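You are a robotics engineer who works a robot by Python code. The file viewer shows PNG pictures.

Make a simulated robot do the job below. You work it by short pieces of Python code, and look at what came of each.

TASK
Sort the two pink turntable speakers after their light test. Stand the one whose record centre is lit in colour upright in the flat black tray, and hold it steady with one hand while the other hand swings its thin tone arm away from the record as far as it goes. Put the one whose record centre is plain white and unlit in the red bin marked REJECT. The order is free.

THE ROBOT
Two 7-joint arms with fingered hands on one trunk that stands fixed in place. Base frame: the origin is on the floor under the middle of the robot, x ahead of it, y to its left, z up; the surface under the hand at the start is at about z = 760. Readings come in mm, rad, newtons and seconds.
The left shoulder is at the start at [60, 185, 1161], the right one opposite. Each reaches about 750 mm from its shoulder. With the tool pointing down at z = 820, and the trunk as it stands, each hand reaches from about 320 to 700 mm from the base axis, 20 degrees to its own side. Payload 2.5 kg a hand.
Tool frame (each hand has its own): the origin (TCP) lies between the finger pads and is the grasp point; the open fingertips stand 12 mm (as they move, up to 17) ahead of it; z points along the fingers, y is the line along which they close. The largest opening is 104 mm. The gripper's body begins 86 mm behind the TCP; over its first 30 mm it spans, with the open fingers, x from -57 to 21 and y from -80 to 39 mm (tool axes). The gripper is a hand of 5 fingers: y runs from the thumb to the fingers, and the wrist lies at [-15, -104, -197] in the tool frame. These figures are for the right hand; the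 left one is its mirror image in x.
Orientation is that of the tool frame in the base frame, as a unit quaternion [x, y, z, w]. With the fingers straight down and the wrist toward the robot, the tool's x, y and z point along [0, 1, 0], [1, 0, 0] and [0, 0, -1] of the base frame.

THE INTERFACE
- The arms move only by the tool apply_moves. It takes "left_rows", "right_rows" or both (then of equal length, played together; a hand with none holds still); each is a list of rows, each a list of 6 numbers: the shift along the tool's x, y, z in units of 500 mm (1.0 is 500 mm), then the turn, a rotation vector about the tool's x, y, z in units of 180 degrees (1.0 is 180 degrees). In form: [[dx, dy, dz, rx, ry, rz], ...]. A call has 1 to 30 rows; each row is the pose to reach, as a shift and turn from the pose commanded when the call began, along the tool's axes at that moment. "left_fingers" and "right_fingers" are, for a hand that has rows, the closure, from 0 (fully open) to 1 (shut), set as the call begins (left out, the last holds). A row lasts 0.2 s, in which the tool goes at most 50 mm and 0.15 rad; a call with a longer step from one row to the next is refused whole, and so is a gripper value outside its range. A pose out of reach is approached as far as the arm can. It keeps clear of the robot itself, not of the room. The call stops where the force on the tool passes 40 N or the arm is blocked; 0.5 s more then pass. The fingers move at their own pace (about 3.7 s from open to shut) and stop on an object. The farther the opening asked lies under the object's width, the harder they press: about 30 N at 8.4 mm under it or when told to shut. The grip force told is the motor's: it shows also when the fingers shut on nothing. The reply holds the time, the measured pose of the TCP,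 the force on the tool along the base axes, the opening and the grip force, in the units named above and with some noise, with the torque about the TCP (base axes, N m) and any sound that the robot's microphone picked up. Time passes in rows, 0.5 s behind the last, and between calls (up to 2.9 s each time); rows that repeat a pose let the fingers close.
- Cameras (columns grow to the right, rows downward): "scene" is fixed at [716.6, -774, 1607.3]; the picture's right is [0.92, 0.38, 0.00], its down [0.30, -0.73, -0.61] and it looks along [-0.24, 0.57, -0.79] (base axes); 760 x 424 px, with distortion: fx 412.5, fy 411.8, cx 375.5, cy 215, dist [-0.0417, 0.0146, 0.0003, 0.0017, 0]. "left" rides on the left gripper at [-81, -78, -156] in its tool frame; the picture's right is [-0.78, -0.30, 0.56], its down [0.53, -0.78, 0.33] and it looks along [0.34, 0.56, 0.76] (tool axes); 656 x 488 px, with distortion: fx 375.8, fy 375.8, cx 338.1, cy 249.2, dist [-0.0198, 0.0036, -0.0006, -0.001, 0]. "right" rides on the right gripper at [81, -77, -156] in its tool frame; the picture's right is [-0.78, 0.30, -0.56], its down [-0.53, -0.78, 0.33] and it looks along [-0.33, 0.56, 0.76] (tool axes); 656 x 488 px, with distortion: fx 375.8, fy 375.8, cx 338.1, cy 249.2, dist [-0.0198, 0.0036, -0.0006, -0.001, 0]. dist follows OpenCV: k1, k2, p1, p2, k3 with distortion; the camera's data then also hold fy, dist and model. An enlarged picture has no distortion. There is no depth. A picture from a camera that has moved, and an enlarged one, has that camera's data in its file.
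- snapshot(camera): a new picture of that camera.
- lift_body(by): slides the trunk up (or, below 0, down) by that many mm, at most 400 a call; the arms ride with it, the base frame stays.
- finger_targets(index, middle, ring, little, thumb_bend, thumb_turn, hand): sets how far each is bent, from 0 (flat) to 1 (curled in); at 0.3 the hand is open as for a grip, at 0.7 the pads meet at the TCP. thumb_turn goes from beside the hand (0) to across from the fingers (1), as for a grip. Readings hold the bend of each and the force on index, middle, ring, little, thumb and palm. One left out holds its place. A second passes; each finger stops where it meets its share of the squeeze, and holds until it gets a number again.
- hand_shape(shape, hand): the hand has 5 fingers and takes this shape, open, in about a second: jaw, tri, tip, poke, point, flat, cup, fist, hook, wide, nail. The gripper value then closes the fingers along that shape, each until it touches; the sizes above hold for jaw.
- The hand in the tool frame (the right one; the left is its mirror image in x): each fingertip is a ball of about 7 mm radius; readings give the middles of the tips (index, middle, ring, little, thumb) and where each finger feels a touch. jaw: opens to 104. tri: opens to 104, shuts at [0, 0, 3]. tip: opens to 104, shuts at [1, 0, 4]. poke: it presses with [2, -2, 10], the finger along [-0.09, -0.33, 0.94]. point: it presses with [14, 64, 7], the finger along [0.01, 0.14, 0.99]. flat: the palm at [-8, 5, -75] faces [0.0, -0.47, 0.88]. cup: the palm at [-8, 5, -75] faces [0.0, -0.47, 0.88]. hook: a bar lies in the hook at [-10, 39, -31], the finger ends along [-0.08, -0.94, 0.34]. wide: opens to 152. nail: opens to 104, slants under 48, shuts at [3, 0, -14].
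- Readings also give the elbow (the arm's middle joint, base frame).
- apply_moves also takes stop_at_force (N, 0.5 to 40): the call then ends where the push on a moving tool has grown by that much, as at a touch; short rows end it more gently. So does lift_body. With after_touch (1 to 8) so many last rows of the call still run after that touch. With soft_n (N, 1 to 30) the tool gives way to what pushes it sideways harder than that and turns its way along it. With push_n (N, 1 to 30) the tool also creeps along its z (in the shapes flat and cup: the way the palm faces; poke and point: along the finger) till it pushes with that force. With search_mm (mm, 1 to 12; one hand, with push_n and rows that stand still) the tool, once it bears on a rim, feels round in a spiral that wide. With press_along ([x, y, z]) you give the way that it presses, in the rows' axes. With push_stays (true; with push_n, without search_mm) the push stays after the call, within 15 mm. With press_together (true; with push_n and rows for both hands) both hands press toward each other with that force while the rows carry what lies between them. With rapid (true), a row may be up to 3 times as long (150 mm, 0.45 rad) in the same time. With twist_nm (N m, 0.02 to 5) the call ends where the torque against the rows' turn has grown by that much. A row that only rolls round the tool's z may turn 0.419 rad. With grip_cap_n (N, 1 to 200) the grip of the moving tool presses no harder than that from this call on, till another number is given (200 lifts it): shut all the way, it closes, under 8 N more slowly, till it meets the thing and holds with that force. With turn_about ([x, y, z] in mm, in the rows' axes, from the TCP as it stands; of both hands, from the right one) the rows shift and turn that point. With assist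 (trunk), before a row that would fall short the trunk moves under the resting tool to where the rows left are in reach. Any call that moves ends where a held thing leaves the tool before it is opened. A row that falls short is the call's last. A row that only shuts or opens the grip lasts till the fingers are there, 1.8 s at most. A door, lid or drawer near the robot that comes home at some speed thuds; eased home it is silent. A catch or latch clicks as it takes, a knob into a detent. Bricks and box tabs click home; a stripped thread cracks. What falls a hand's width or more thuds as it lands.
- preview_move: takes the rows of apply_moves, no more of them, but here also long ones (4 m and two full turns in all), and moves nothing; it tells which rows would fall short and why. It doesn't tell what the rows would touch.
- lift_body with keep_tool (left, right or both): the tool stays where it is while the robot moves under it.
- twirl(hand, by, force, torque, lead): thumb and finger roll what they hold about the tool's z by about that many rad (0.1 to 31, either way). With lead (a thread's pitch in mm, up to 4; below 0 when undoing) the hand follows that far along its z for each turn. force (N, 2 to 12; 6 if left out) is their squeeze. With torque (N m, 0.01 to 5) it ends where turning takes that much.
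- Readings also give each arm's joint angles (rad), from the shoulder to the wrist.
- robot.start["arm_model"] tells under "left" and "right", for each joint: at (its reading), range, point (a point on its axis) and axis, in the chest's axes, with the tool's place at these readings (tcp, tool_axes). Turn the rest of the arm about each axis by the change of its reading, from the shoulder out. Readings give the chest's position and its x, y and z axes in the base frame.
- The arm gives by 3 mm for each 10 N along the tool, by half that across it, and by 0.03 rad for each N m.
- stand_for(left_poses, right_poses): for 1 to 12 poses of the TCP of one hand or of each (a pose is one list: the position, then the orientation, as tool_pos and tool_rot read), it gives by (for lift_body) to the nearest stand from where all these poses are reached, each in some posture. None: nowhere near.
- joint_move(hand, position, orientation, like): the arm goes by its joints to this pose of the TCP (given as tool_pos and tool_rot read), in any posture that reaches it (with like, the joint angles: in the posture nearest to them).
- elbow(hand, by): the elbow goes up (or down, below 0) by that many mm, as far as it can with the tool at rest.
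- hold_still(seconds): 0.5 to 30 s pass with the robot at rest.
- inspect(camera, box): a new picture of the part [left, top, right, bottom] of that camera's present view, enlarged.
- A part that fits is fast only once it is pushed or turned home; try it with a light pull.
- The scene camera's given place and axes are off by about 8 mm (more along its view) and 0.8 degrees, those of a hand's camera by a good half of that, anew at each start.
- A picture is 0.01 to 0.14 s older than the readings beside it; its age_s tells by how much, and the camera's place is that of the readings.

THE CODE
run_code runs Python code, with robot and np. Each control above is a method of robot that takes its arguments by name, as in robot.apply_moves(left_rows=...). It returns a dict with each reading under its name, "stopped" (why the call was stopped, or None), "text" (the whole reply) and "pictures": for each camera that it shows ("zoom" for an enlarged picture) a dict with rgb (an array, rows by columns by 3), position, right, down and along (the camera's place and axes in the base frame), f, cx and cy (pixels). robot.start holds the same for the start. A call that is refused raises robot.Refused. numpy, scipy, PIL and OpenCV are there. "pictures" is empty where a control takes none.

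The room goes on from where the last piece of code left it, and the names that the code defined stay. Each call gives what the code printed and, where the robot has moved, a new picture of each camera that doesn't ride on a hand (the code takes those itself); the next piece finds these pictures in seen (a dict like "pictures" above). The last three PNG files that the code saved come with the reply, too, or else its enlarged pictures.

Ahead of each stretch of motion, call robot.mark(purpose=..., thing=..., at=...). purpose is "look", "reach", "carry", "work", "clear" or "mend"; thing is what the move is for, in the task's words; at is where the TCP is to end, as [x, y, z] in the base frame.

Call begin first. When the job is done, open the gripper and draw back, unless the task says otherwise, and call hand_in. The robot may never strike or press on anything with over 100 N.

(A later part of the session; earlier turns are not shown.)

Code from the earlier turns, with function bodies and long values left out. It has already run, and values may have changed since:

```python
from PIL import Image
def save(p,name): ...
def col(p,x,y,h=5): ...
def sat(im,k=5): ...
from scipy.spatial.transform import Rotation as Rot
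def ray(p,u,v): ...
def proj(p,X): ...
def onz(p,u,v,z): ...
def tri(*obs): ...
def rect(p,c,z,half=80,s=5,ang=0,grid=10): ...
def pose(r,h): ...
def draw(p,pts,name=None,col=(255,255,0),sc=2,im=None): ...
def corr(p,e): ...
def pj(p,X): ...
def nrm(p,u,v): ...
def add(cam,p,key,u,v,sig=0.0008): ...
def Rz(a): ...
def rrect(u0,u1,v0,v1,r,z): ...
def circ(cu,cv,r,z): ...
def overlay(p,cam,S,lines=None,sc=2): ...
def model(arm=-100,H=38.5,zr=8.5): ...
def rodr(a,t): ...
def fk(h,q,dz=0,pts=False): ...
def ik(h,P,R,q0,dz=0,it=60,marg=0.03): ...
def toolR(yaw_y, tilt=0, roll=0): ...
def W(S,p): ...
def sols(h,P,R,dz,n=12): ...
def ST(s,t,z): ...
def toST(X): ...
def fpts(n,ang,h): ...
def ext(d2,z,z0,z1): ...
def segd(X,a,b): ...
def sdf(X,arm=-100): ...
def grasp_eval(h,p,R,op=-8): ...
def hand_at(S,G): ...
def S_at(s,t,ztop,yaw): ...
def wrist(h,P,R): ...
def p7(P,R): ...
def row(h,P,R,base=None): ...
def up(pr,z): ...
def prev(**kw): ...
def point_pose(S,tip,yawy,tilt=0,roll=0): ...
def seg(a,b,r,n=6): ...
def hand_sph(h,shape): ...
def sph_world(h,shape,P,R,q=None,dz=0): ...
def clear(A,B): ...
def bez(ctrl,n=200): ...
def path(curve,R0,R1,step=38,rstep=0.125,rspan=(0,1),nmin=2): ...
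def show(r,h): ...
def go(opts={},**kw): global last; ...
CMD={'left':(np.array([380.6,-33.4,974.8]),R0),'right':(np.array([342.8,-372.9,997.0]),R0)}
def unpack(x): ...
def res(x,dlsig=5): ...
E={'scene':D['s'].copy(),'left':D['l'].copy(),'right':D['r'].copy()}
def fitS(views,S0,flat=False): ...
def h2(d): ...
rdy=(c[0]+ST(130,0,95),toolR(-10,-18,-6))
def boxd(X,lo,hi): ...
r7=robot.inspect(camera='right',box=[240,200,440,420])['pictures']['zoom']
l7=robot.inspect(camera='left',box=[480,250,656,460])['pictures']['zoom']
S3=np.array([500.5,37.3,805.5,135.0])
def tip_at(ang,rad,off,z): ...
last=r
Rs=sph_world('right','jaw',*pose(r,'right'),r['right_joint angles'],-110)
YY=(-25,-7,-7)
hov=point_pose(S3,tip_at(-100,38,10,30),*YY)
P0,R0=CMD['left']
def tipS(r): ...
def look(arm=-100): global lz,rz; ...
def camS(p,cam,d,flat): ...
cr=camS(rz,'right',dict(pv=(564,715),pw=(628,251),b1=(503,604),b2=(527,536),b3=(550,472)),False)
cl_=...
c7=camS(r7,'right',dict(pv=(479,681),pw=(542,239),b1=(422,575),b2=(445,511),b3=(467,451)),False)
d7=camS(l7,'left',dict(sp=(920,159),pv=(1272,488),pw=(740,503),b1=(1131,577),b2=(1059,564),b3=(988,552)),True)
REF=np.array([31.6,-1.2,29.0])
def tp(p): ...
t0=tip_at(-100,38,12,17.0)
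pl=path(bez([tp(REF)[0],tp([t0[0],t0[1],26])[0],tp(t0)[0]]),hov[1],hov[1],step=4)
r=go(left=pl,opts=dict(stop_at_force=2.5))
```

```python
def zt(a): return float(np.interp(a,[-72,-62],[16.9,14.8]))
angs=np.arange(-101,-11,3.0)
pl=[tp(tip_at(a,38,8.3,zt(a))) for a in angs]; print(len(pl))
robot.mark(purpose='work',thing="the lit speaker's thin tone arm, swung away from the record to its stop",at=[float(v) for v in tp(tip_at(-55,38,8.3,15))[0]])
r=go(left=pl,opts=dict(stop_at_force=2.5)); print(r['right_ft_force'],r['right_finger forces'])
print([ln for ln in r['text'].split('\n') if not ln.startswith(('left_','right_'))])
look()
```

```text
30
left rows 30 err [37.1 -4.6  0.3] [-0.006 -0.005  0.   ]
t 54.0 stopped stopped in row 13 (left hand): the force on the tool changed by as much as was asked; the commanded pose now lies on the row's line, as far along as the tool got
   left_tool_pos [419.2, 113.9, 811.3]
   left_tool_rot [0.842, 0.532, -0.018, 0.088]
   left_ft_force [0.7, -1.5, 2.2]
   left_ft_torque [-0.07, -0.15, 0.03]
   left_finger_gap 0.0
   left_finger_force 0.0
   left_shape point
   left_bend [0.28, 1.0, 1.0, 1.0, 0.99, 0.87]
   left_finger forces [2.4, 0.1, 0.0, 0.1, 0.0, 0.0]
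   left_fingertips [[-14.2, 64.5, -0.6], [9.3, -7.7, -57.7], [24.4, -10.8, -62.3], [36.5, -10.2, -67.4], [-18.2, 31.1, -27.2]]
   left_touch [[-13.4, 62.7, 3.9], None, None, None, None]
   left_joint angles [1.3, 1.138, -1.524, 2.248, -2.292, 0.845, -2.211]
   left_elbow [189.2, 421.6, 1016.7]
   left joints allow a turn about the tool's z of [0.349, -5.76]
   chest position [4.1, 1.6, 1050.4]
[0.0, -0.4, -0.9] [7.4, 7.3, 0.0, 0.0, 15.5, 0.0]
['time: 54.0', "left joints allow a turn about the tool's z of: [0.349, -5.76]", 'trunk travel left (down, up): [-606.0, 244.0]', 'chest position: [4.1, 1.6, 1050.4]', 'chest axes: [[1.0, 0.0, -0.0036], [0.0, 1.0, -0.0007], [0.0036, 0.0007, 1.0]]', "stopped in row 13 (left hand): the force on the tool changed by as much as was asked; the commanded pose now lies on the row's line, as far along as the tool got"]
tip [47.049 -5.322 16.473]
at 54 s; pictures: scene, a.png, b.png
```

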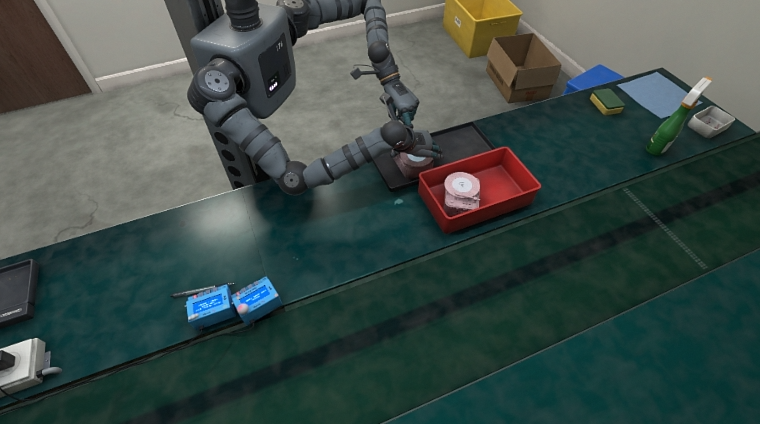

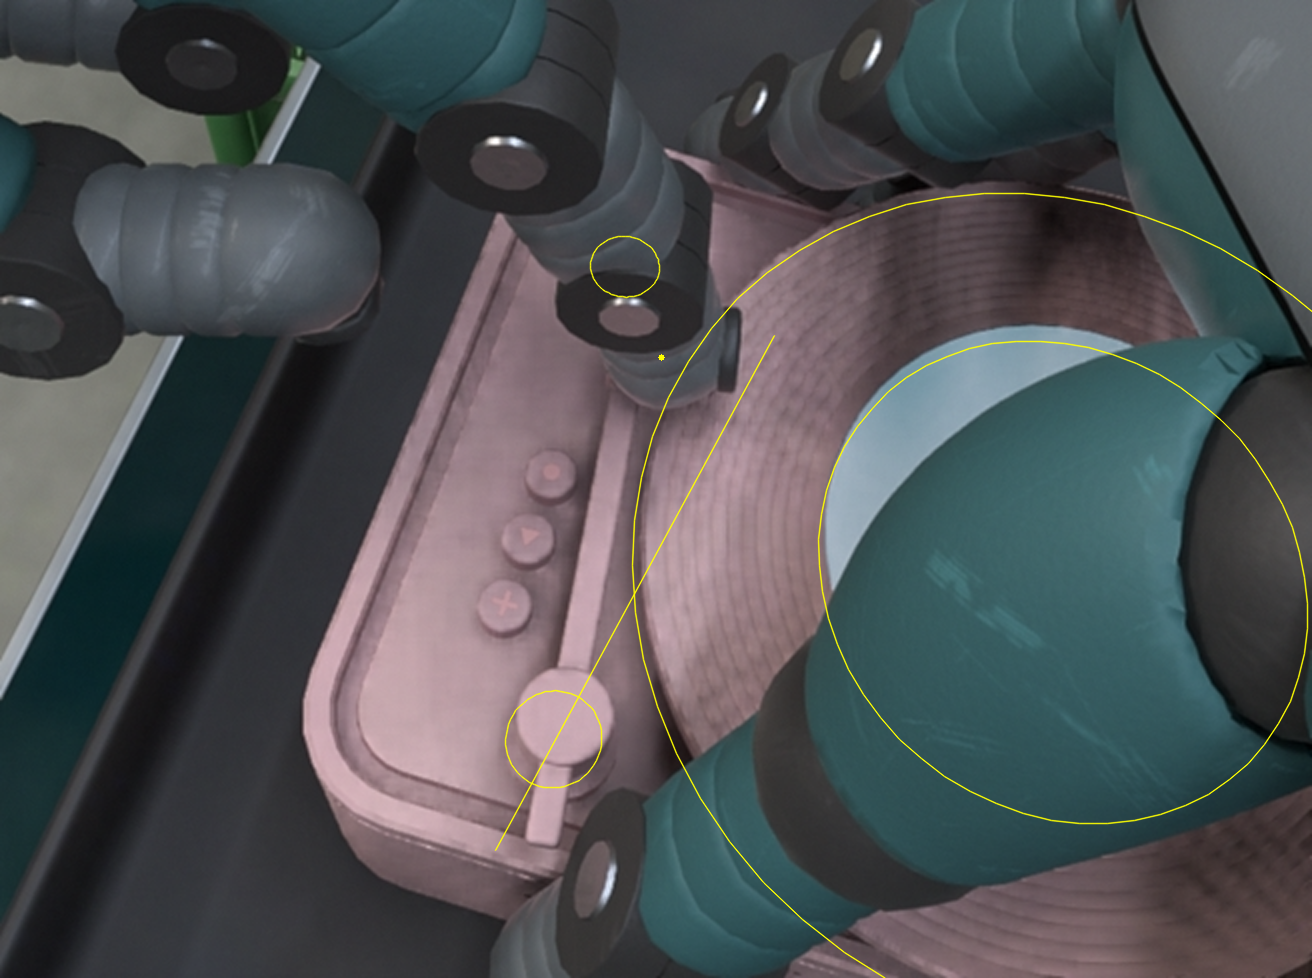

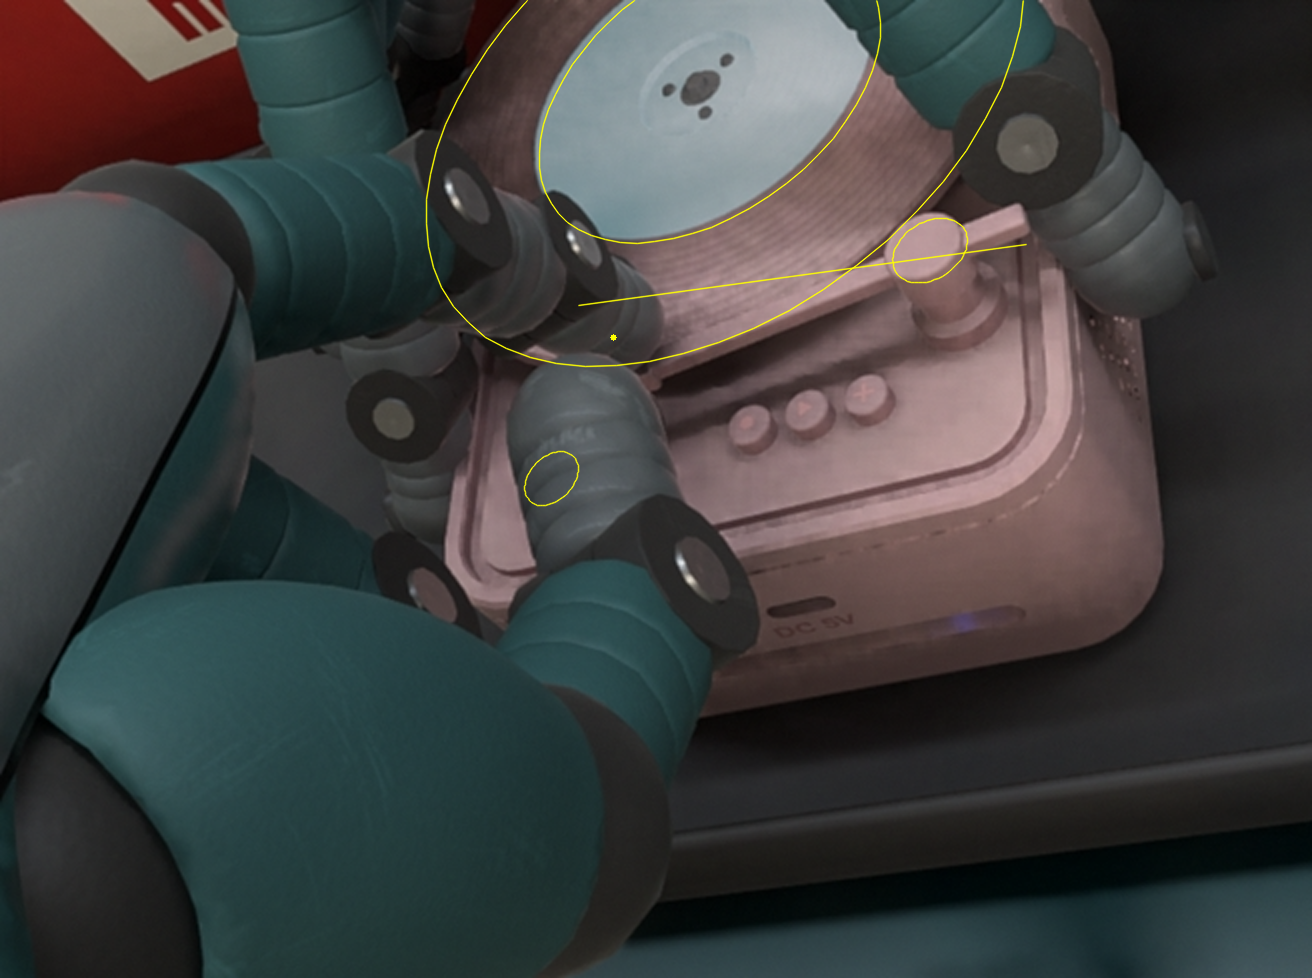

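```python
cr2=camS(rz,'right',dict(pv=(565,716),pw=(629,252),b1=(504,605),b2=(528,537),b3=(551,473)),False)
cl2=camS(lz,'left',dict(sp=(699,84),pv=(926,246),b1=(868,396),b2=(809,411),b3=(751,426)),True)
for n,a,b in (('tip',(665,347),(613,331)),('DIP',(629,316),(584,245)),('PIP',(508,162),(467,195))):
    print(n,tri((cr2,a[0]/2-.5,a[1]/2-.5),(cl2,b[0]/2-.5,b[1]/2-.5)))
def armang(c,u,v): X=onz(c,u/2-.5,v/2-.5,12.8); return X.round(1),np.degrees(np.arctan2(X[1]-34.3,X[0]-45)).round(1)
print(armang(cr2,621,410),armang(cr2,543,842),'start',armang(cr,722,412),armang(cr,506,829))
a=robot.inspect(camera='right',box=[285,245,355,310])['pictures']['zoom']; Image.fromarray(a['rgb']).resize((1312,976),Image.BICUBIC).save('a.png')
a=robot.inspect(camera='left',box=[295,190,375,255])['pictures']['zoom']; Image.fromarray(a['rgb']).resize((1312,976),Image.BICUBIC).save('b.png')
```

```text
right [503.01   40.151 802.122 135.48    1.058  -0.829] 0.07
left [501.633  37.051 805.158 135.144   0.     -0.   ] 0.21
tip (array([46.983, -5.005, 16.791]), [0.0, 0.0])
DIP (array([49.99 ,  1.724, 35.256]), [0.3, 0.3])
PIP (array([61.704,  2.586, 58.406]), [0.6, 0.6])
(array([49.5,  1.7, 12.8]), np.float64(-82.0)) (array([43.3, 45.8, 12.8]), np.float64(98.2)) start (array([39.1, -1.4, 12.8]), np.float64(-99.4)) (array([46.9, 45.7, 12.8]), np.float64(80.5))
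at 54 s; pictures: a.png, b.png
```

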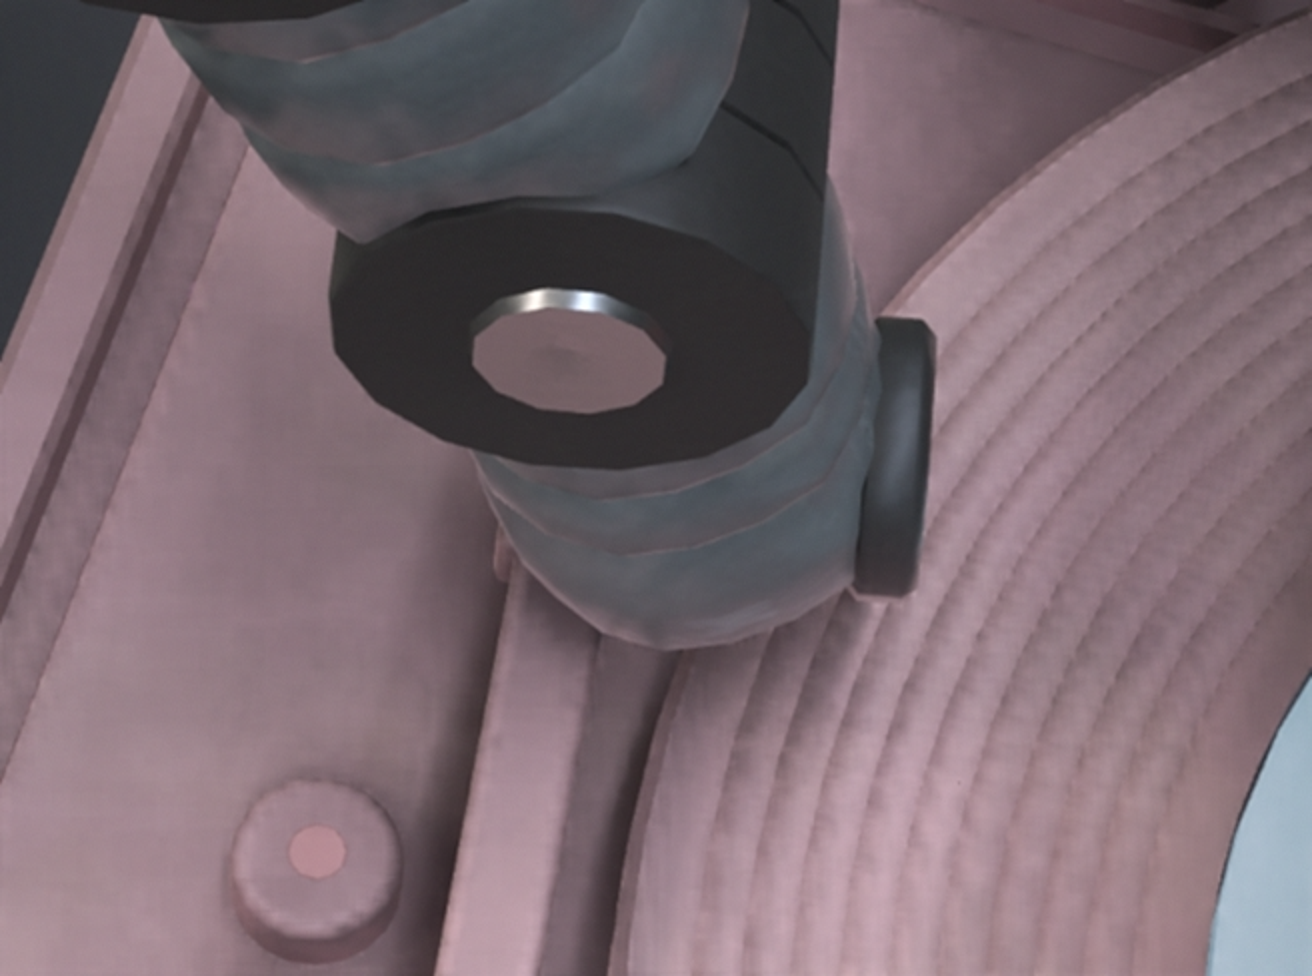

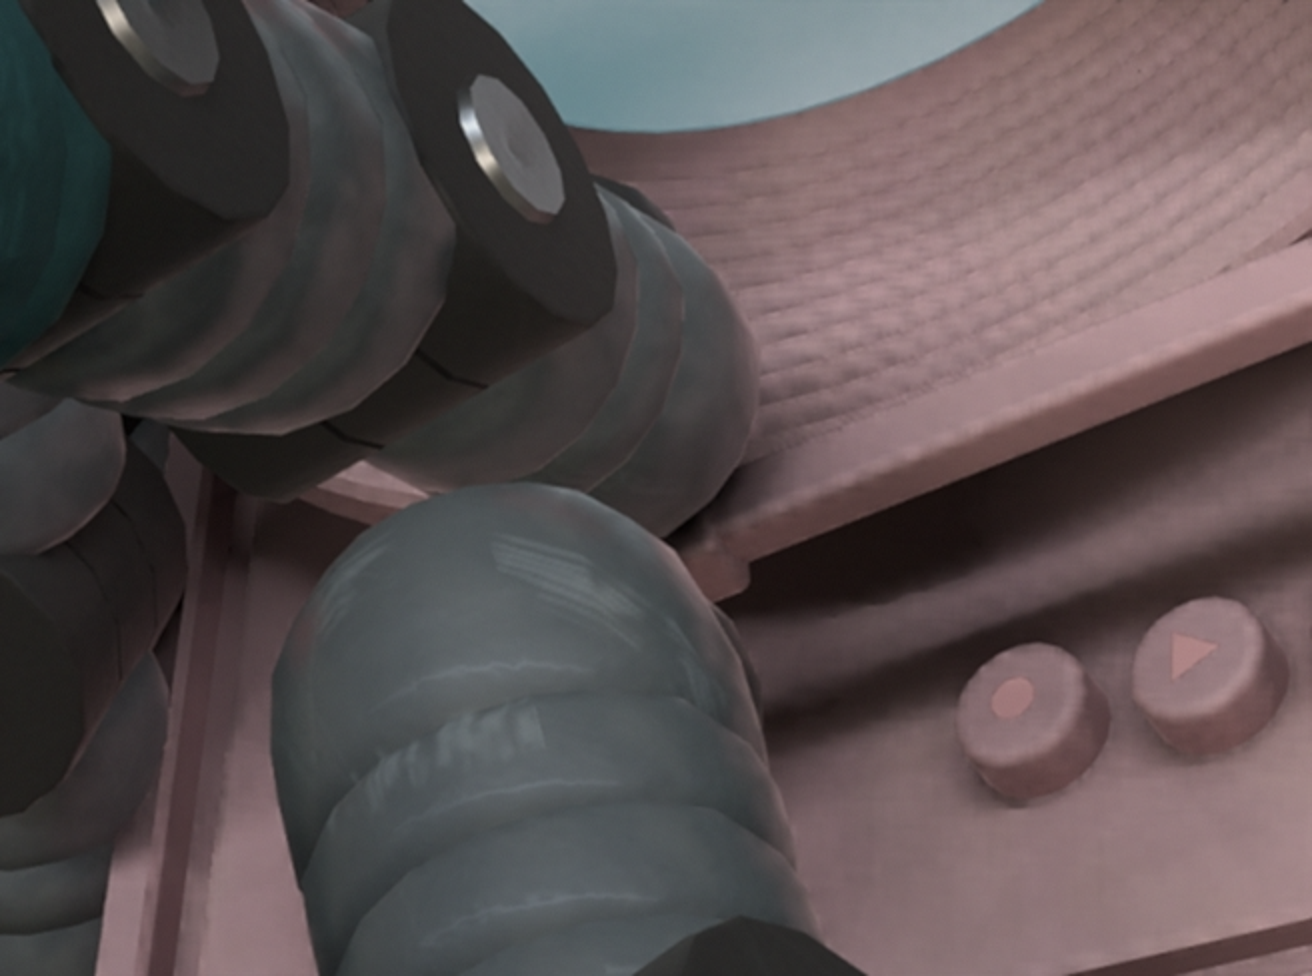

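```python
hov=CMD['left']; REF=np.array([49.7,-4.4,16.7])
robot.mark(purpose='mend',thing="the lit speaker's thin tone arm: fingertip set lower beside it",at=[float(v) for v in tp([40,-5,14.5])[0]])
r=go(left=[tp(p) for p in ([47,-4.5,17.8],[43,-4.8,18.0],[40,-5,17.3])])
print(tipS(r))
r=go(left=[tp([39.7,-5,z_]) for z_ in (16.6,16.0,15.4,14.8,14.3,13.8)],opts=dict(stop_at_force=1.2))
print(r['right_ft_force'],r['right_finger forces'])
look(-82)
```

```text
left rows 3 err [0.4 0.9 0.7] [-0.003 -0.002  0.   ]
t 55.1 stopped None
   left_tool_pos [426.9, 108.4, 812.6]
   left_tool_rot [0.842, 0.532, -0.018, 0.09]
   left_ft_force [-0.6, -0.8, 3.3]
   left_ft_torque [-0.1, -0.17, -0.01]
   left_finger_gap 95.9
   left_finger_force 0.1
   left_shape point
   left_bend [0.31, 1.0, 1.0, 1.0, 0.99, 0.87]
   left_finger forces [3.2, 0.0, 0.0, 0.0, 0.0, 0.1]
   left_fingertips [[-13.1, 59.5, 0.5], [9.3, -7.7, -57.7], [24.4, -10.8, -62.3], [36.5, -10.2, -67.4], [-18.2, 31.1, -27.2]]
   left_touch [[-12.2, 57.0, 5.1], None, None, None, None]
   left_joint angles [1.306, 1.107, -1.518, 2.222, -2.288, 0.852, -2.211]
   left_elbow [193.6, 418.8, 1017.3]
   left joints allow a turn about the tool's z of [0.349, -5.76]
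   chest position [3.8, 1.8, 1050.4]
[42.586 -6.141 16.134]
left rows 6 err [-0.6 -0.8 -0.4] [0.    0.003 0.003]
t 58.0 stopped stopped in row 6 (left hand): the force on the tool changed by as much as was asked; the commanded pose now lies on the row's line, as far along as the tool got
   left_tool_pos [426.1, 106.5, 808.0]
   left_tool_rot [0.841, 0.533, -0.019, 0.087]
   left_ft_force [0.1, -0.3, 1.4]
   left_ft_torque [-0.06, -0.04, 0.0]
   left_finger_gap 0.1
   left_finger_force 0.0
   left_shape point
   left_bend [0.29, 1.0, 1.0, 1.0, 0.99, 0.87]
   left_finger forces [1.1, 0.1, 0.0, 0.1, 0.0, 0.0]
   left_fingertips [[-14.5, 63.5, -0.1], [9.3, -7.7, -57.7], [24.4, -10.8, -62.3], [36.5, -10.2, -67.4], [-18.2, 31.1, -27.2]]
   left_touch [[-13.7, 61.9, 4.5], None, None, None, None]
   left_joint angles [1.295, 1.094, -1.522, 2.211, -2.3, 0.852, -2.206]
   left_elbow [195.8, 413.9, 1012.6]
   left joints allow a turn about the tool's z of [0.349, -5.76]
   chest position [4.2, 1.8, 1050.4]
[0.2, 0.5, -0.9] [7.6, 7.5, 0.0, 0.1, 15.6, 0.0]
tip [37.686 -4.49  12.42 ]
at 58 s; pictures: scene, a.png, b.png
```

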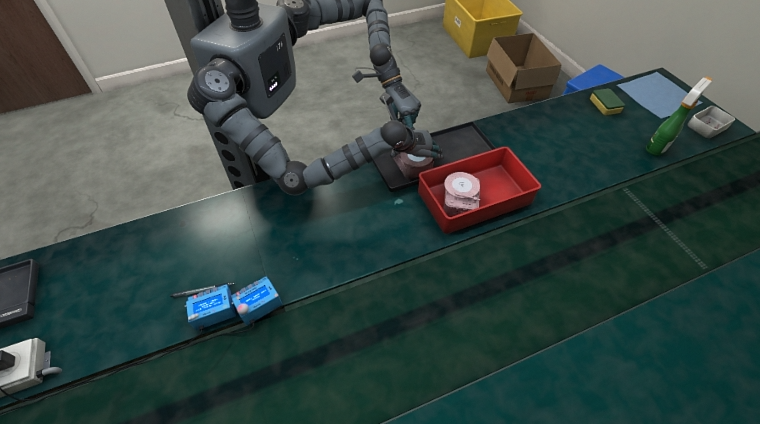

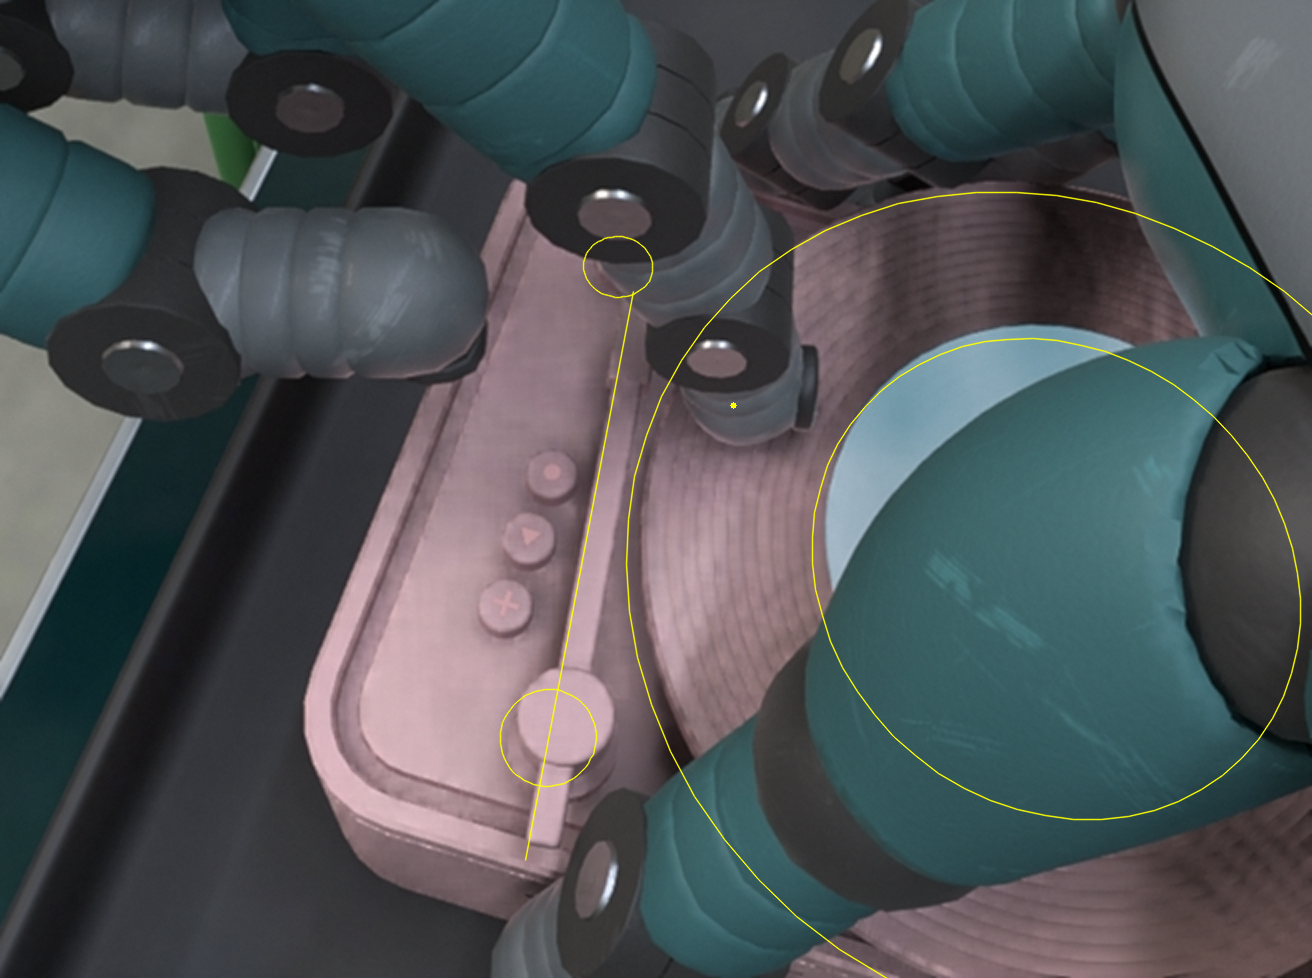

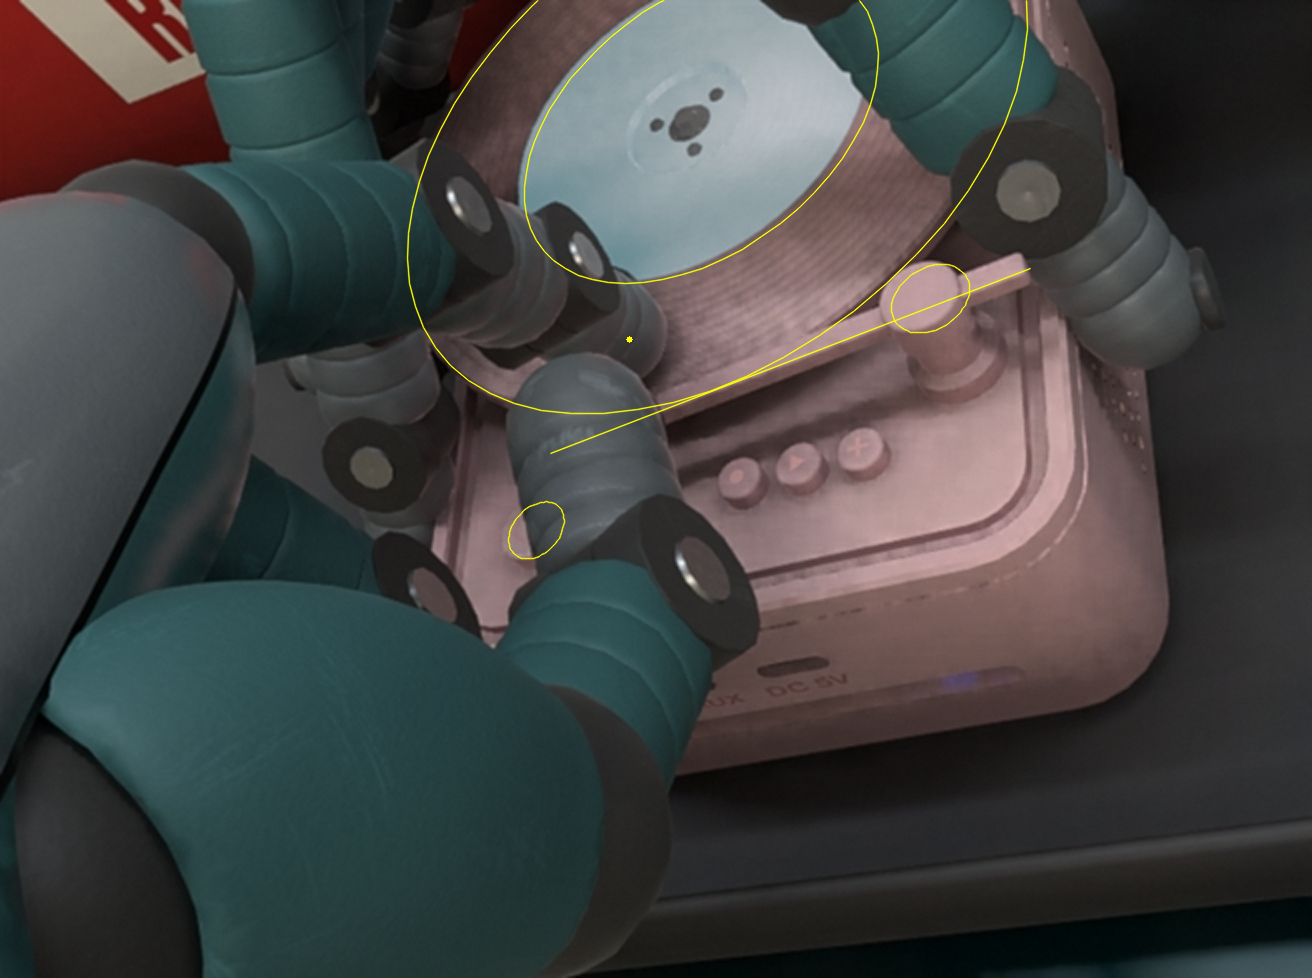

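```python
hov=CMD['left']; REF=np.array([39.6,-4.8,13.5])
def zt(a): return float(np.interp(a,[-70,-60],[14.4,13.0]))
pl=[tp([40.2,-4.8,14.5])]+[tp(tip_at(a,39,6.7,zt(a))) for a in np.arange(-85,-13,2.5)]; print(len(pl),tip_at(-85,39,6.7,14))
robot.mark(purpose='work',thing="the lit speaker's thin tone arm, swung away from the record to its stop",at=[float(v) for v in tp(tip_at(-70,39,6.7,14))[0]])
r=go(left=pl,opts=dict(stop_at_force=3.0)); print(r['right_ft_force'],r['right_finger forces'])
print([ln for ln in r['text'].split('\n') if not ln.startswith(('left_','right_'))])
look(-82)
```

```text
30 [41.725 -4.936 14.   ]
left rows 30 err [40.6 -8.3  1. ] [ 0.001 -0.002 -0.003]
t 60.2 stopped stopped in row 8 (left hand): the force on the tool changed by as much as was asked; the commanded pose now lies on the row's line, as far along as the tool got
   left_tool_pos [421.4, 111.4, 808.5]
   left_tool_rot [0.842, 0.532, -0.018, 0.087]
   left_ft_force [2.6, -2.3, 1.4]
   left_ft_torque [0.0, -0.06, -0.06]
   left_finger_gap 0.1
   left_finger_force 0.1
   left_shape point
   left_bend [0.28, 1.0, 1.0, 1.0, 0.99, 0.87]
   left_finger forces [3.6, 0.1, 0.0, 0.1, 0.0, 0.1]
   left_fingertips [[-13.9, 64.2, -0.1], [9.3, -7.7, -57.7], [24.4, -10.8, -62.3], [36.5, -10.2, -67.4], [-18.2, 31.1, -27.2]]
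   left_touch [[-12.1, 59.6, 0.5], None, None, None, None]
   left_joint angles [1.292, 1.127, -1.52, 2.236, -2.293, 0.845, -2.217]
   left_elbow [190.9, 419.9, 1017.6]
   left joints allow a turn about the tool's z of [0.349, -5.76]
   chest position [4.4, 1.7, 1050.4]
[-2.0, 1.3, -1.2] [7.3, 7.3, 0.0, 0.1, 15.0, 0.0]
['time: 60.2', "left joints allow a turn about the tool's z of: [0.349, -5.76]", 'trunk travel left (down, up): [-606.0, 244.0]', 'chest position: [4.4, 1.7, 1050.4]', 'chest axes: [[1.0, 0.0, -0.0039], [0.0, 1.0, -0.0009], [0.0039, 0.0009, 1.0]]', "stopped in row 8 (left hand): the force on the tool changed by as much as was asked; the commanded pose now lies on the row's line, as far along as the tool got"]
tip [44.001 -5.245 12.984]
at 60 s; pictures: scene, a.png, b.png
```

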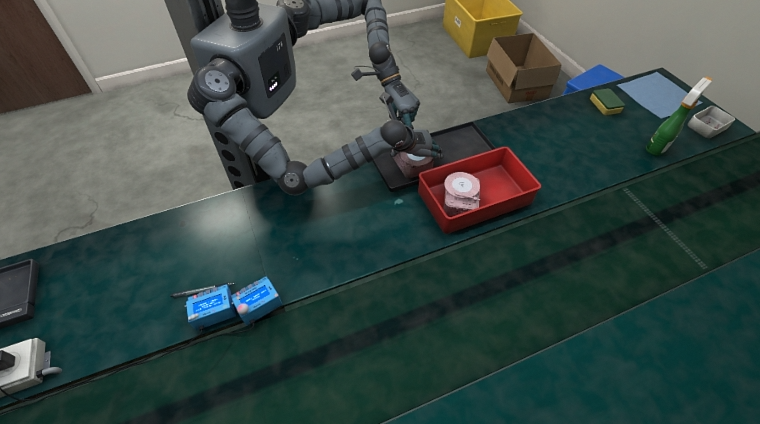

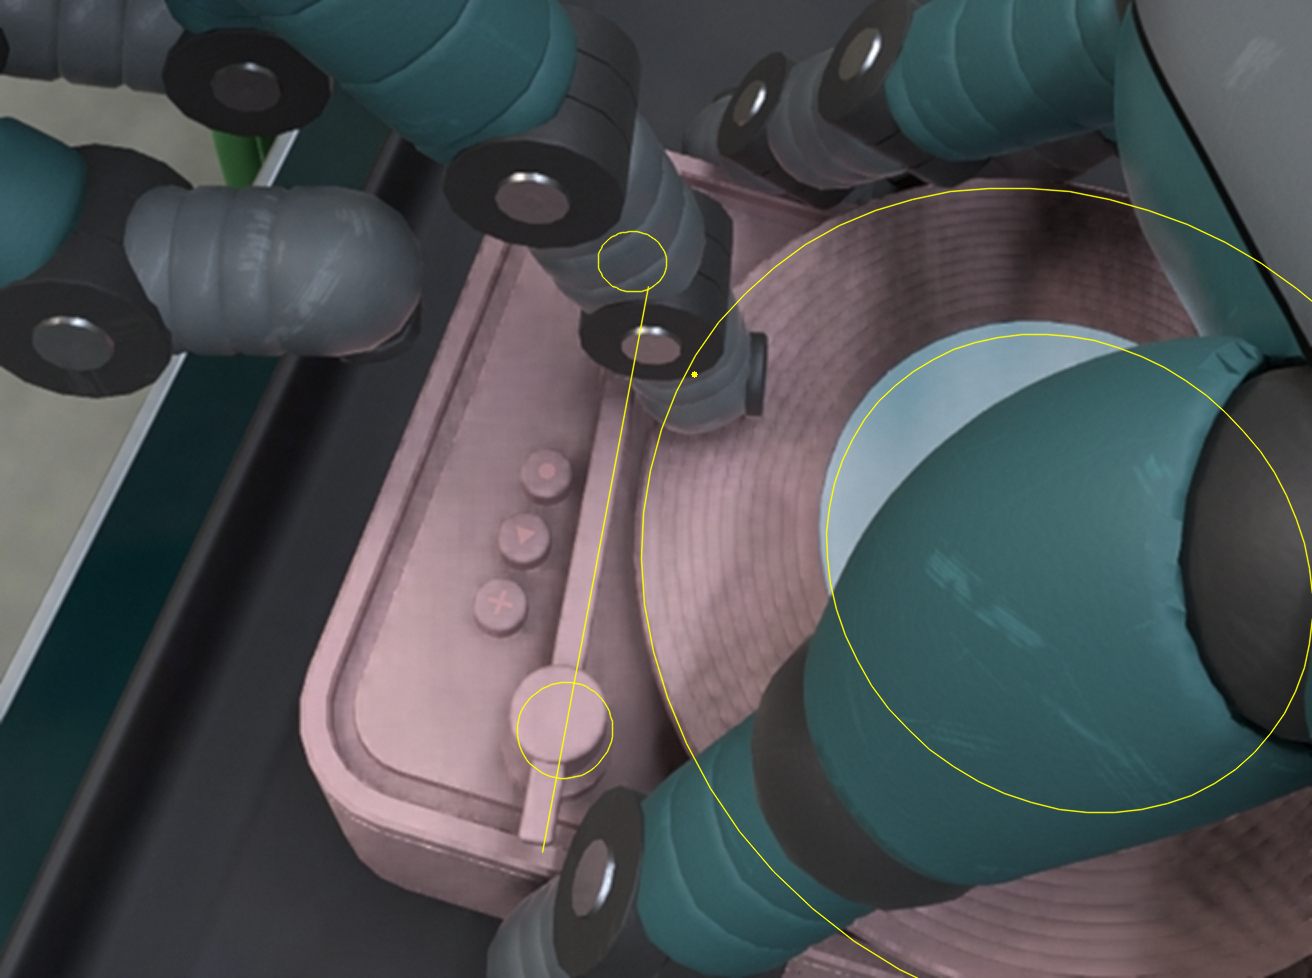

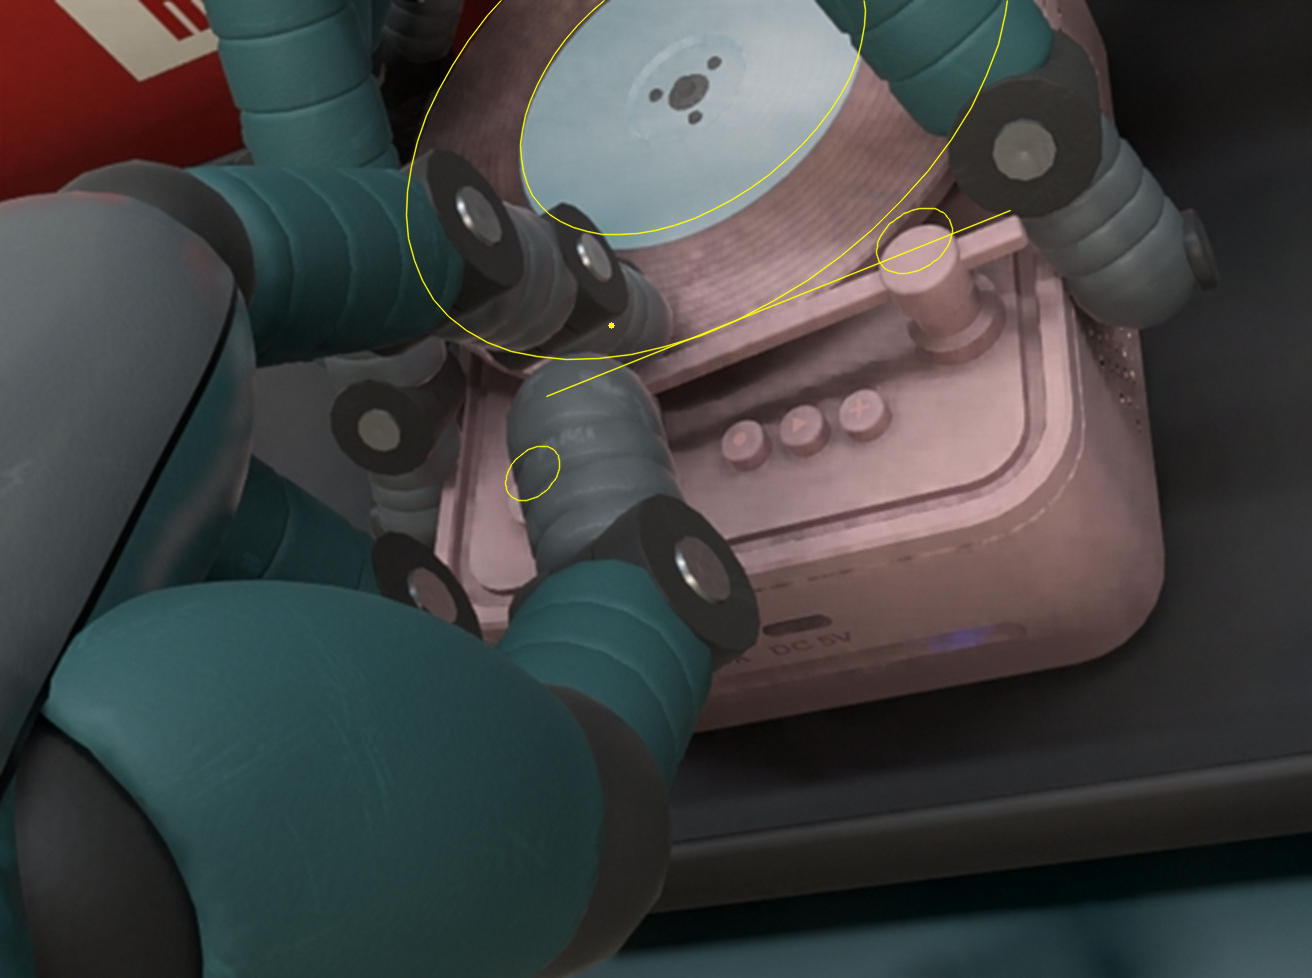

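```python
print(last['right_touch'],last['right_fingertips'],last['right_finger forces'])
cr3=camS(rz,'right',dict(pv=(558,713),b1=(500,604),b2=(524,536),b3=(546,473)),True)
cl3=camS(lz,'left',dict(sp=(687,87),pv=(917,259),b1=(863,410),b2=(802,426),b3=(742,442)),True)
print(armang(cr3,616,410),armang(cr3,535,838))
cap=tri((cr3,592/2-.5,877/2-.5),(cl3,1024/2-.5,150/2-.5)); print('thumb cap',cap)
print('tail corner',tri((cr3,550/2-.5,839/2-.5),(cl3,1017/2-.5,214/2-.5)))
a=robot.inspect(camera='right',box=[265,345,335,405])['pictures']['zoom']; Image.fromarray(a['rgb']).resize((1312,976),Image.BICUBIC).save('a.png')
a=robot.inspect(camera='left',box=[375,160,455,225])['pictures']['zoom']; Image.fromarray(a['rgb']).resize((1312,976),Image.BICUBIC).save('b.png')
```

```text
[[9.8, 43.9, -0.9], [-13.7, 45.7, 6.4], None, None, [-4.3, -41.2, -2.3]] [[10.9, 51.7, 5.2], [-13.1, 50.9, 5.8], [-30.0, 81.8, -11.0], [-50.5, 73.7, -32.8], [-3.6, -46.5, 3.7]] [7.3, 7.3, 0.0, 0.1, 15.0, 0.0]
right [500.696  38.972 803.94  134.824   0.     -0.   ] 0.14
left [497.826  38.847 805.791 135.143  -0.     -0.   ] 0.3
(array([49.7,  2. , 12.8]), np.float64(-81.7)) (array([43.4, 45.6, 12.8]), np.float64(98.0))
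thumb cap (array([37.213, 48.003, 17.228]), [0.1, 0.1])
tail corner (array([42.045, 45.371, 12.953]), [0.0, 0.0])
at 60 s; pictures: a.png, b.png
```

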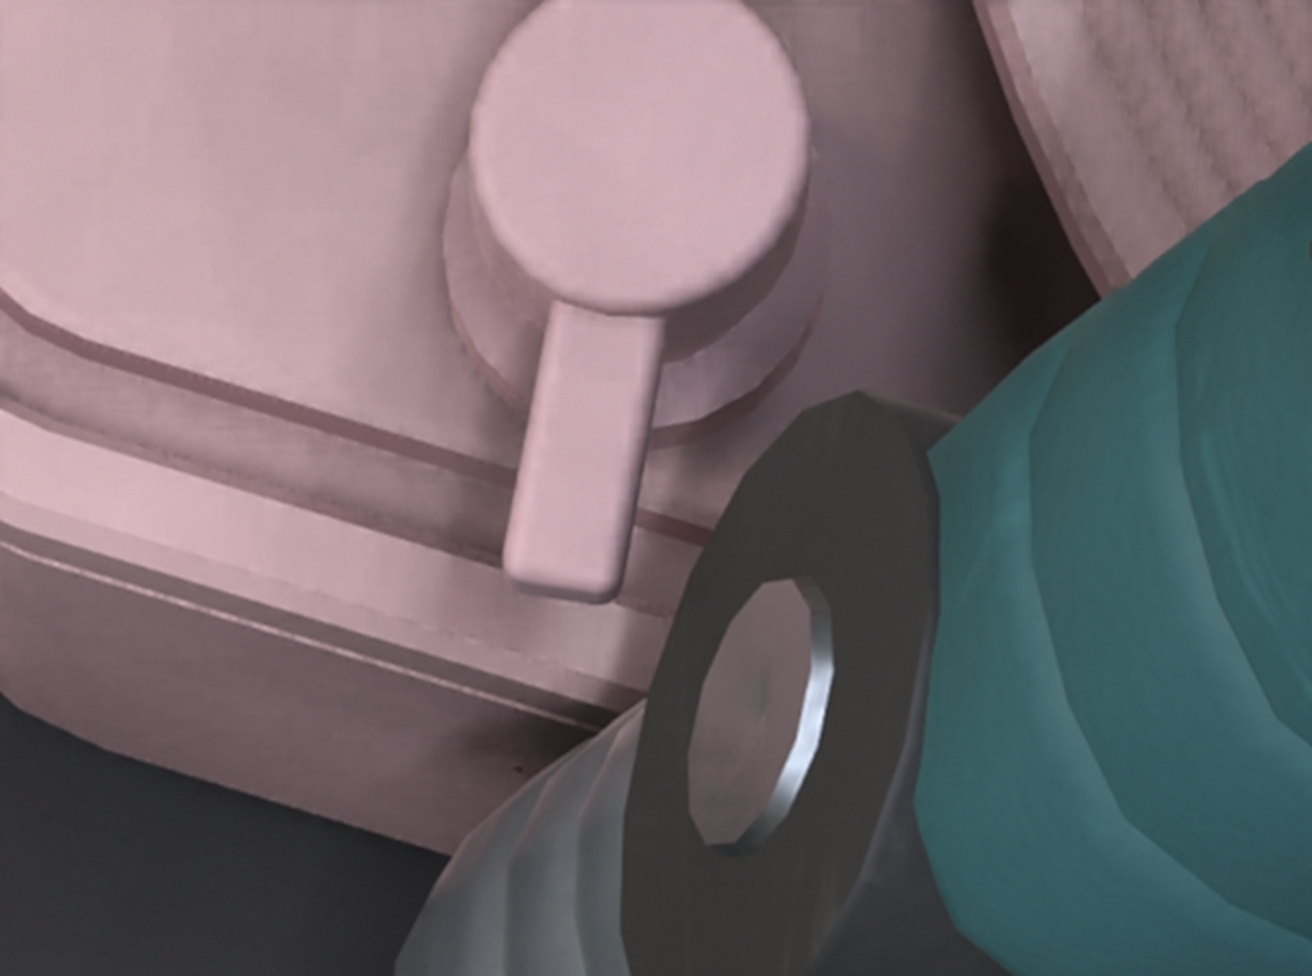

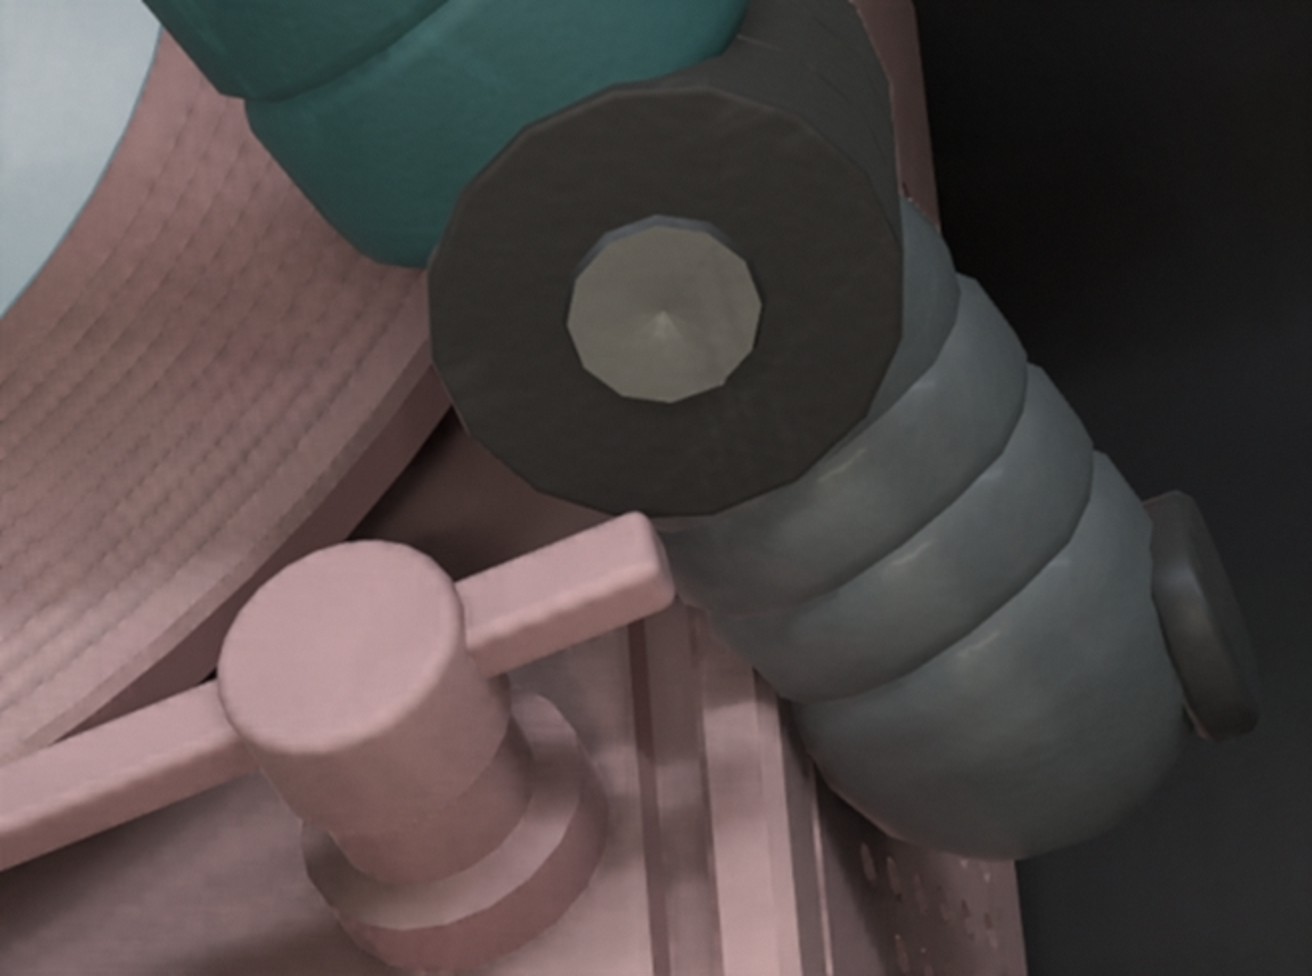

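```python
hov=CMD['left']; REF=np.array([46.8,-5.0,14.3])
robot.mark(purpose='clear',thing="the lit speaker's thin tone arm",at=[float(v) for v in rdy[0]+[0,0,30]])
first=[tp(p) for p in ([44,-4.8,14.8],[41,-4.5,16.0],[39.5,-4.2,20],[40,-4,28])]
A_=first[-1][0]; endL=(rdy[0]+[0,0,30],rdy[1])
pl=first+path(bez([A_,A_+ST(0,-12,40),endL[0]+ST(-70,-35,-20),endL[0]]),hov[1],endL[1],step=26,rspan=(0.1,1))
Rs=sph_world('right','jaw',*pose(last,'right'),last['right_joint angles'],-110)
cl=[float(clear(sph_world('left','point',*p),Rs).min().round()) for p in pl]; pv=prev(left=pl); print(cl,pv['text'])
if min(cl)>12 and 'every row' in pv['text']:
    r=go(left=pl); print(r['right_ft_force'],r['right_finger forces'],r['right_tool_pos'],r['right_tool_rot'])
    rz=robot.inspect(camera='right',box=[220,200,420,410])['pictures']['zoom']; Image.fromarray(rz['rgb']).resize((1312,976),Image.BICUBIC).save('a.png')
```

```text
[21.0, 20.0, 19.0, 18.0, 17.0, 16.0, 14.0, 23.0, 40.0, 60.0, 80.0, 98.0, 113.0, 123.0] every row is in reach
left fingertips at the last pose, as now bent (base frame): [[584.0, 167.0, 949.0], [516.0, 220.0, 988.0], [516.0, 237.0, 988.0], [518.0, 249.0, 989.0], [549.0, 178.0, 972.0]]
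left rows 14 err [-0.5 -0.3  0.7] [ 0.003  0.011 -0.007]
t 63.4 stopped None
   left_tool_pos [523.6, 190.7, 938.8]
   left_tool_rot [0.763, 0.626, -0.09, 0.135]
   left_ft_force [0.5, 0.1, -1.2]
   left_ft_torque [0.0, -0.01, -0.02]
   left_finger_gap 0.1
   left_finger_force 0.1
   left_shape point
   left_bend [0.29, 1.0, 1.0, 1.0, 0.99, 0.87]
   left_finger forces [0.0, 0.1, 0.0, 0.1, 0.1, 0.0]
   left_fingertips [[-13.6, 61.8, 0.3], [9.3, -7.7, -57.7], [24.4, -10.8, -62.3], [36.5, -10.2, -67.4], [-18.2, 31.1, -27.2]]
   left_joint angles [1.545, 1.091, -1.306, 1.723, -1.63, 1.018, -2.587]
   left_elbow [201.4, 417.0, 1054.0]
   left joints allow a turn about the tool's z of [0.175, -2.443]
   chest position [4.8, 1.6, 1051.4]
[-0.6, -0.6, -1.9] [7.3, 7.5, 0.0, 0.0, 15.1, 0.0] [470.4, 61.3, 801.4] [0.396, 0.885, 0.069, -0.233]
at 63 s; pictures: scene, a.png
```

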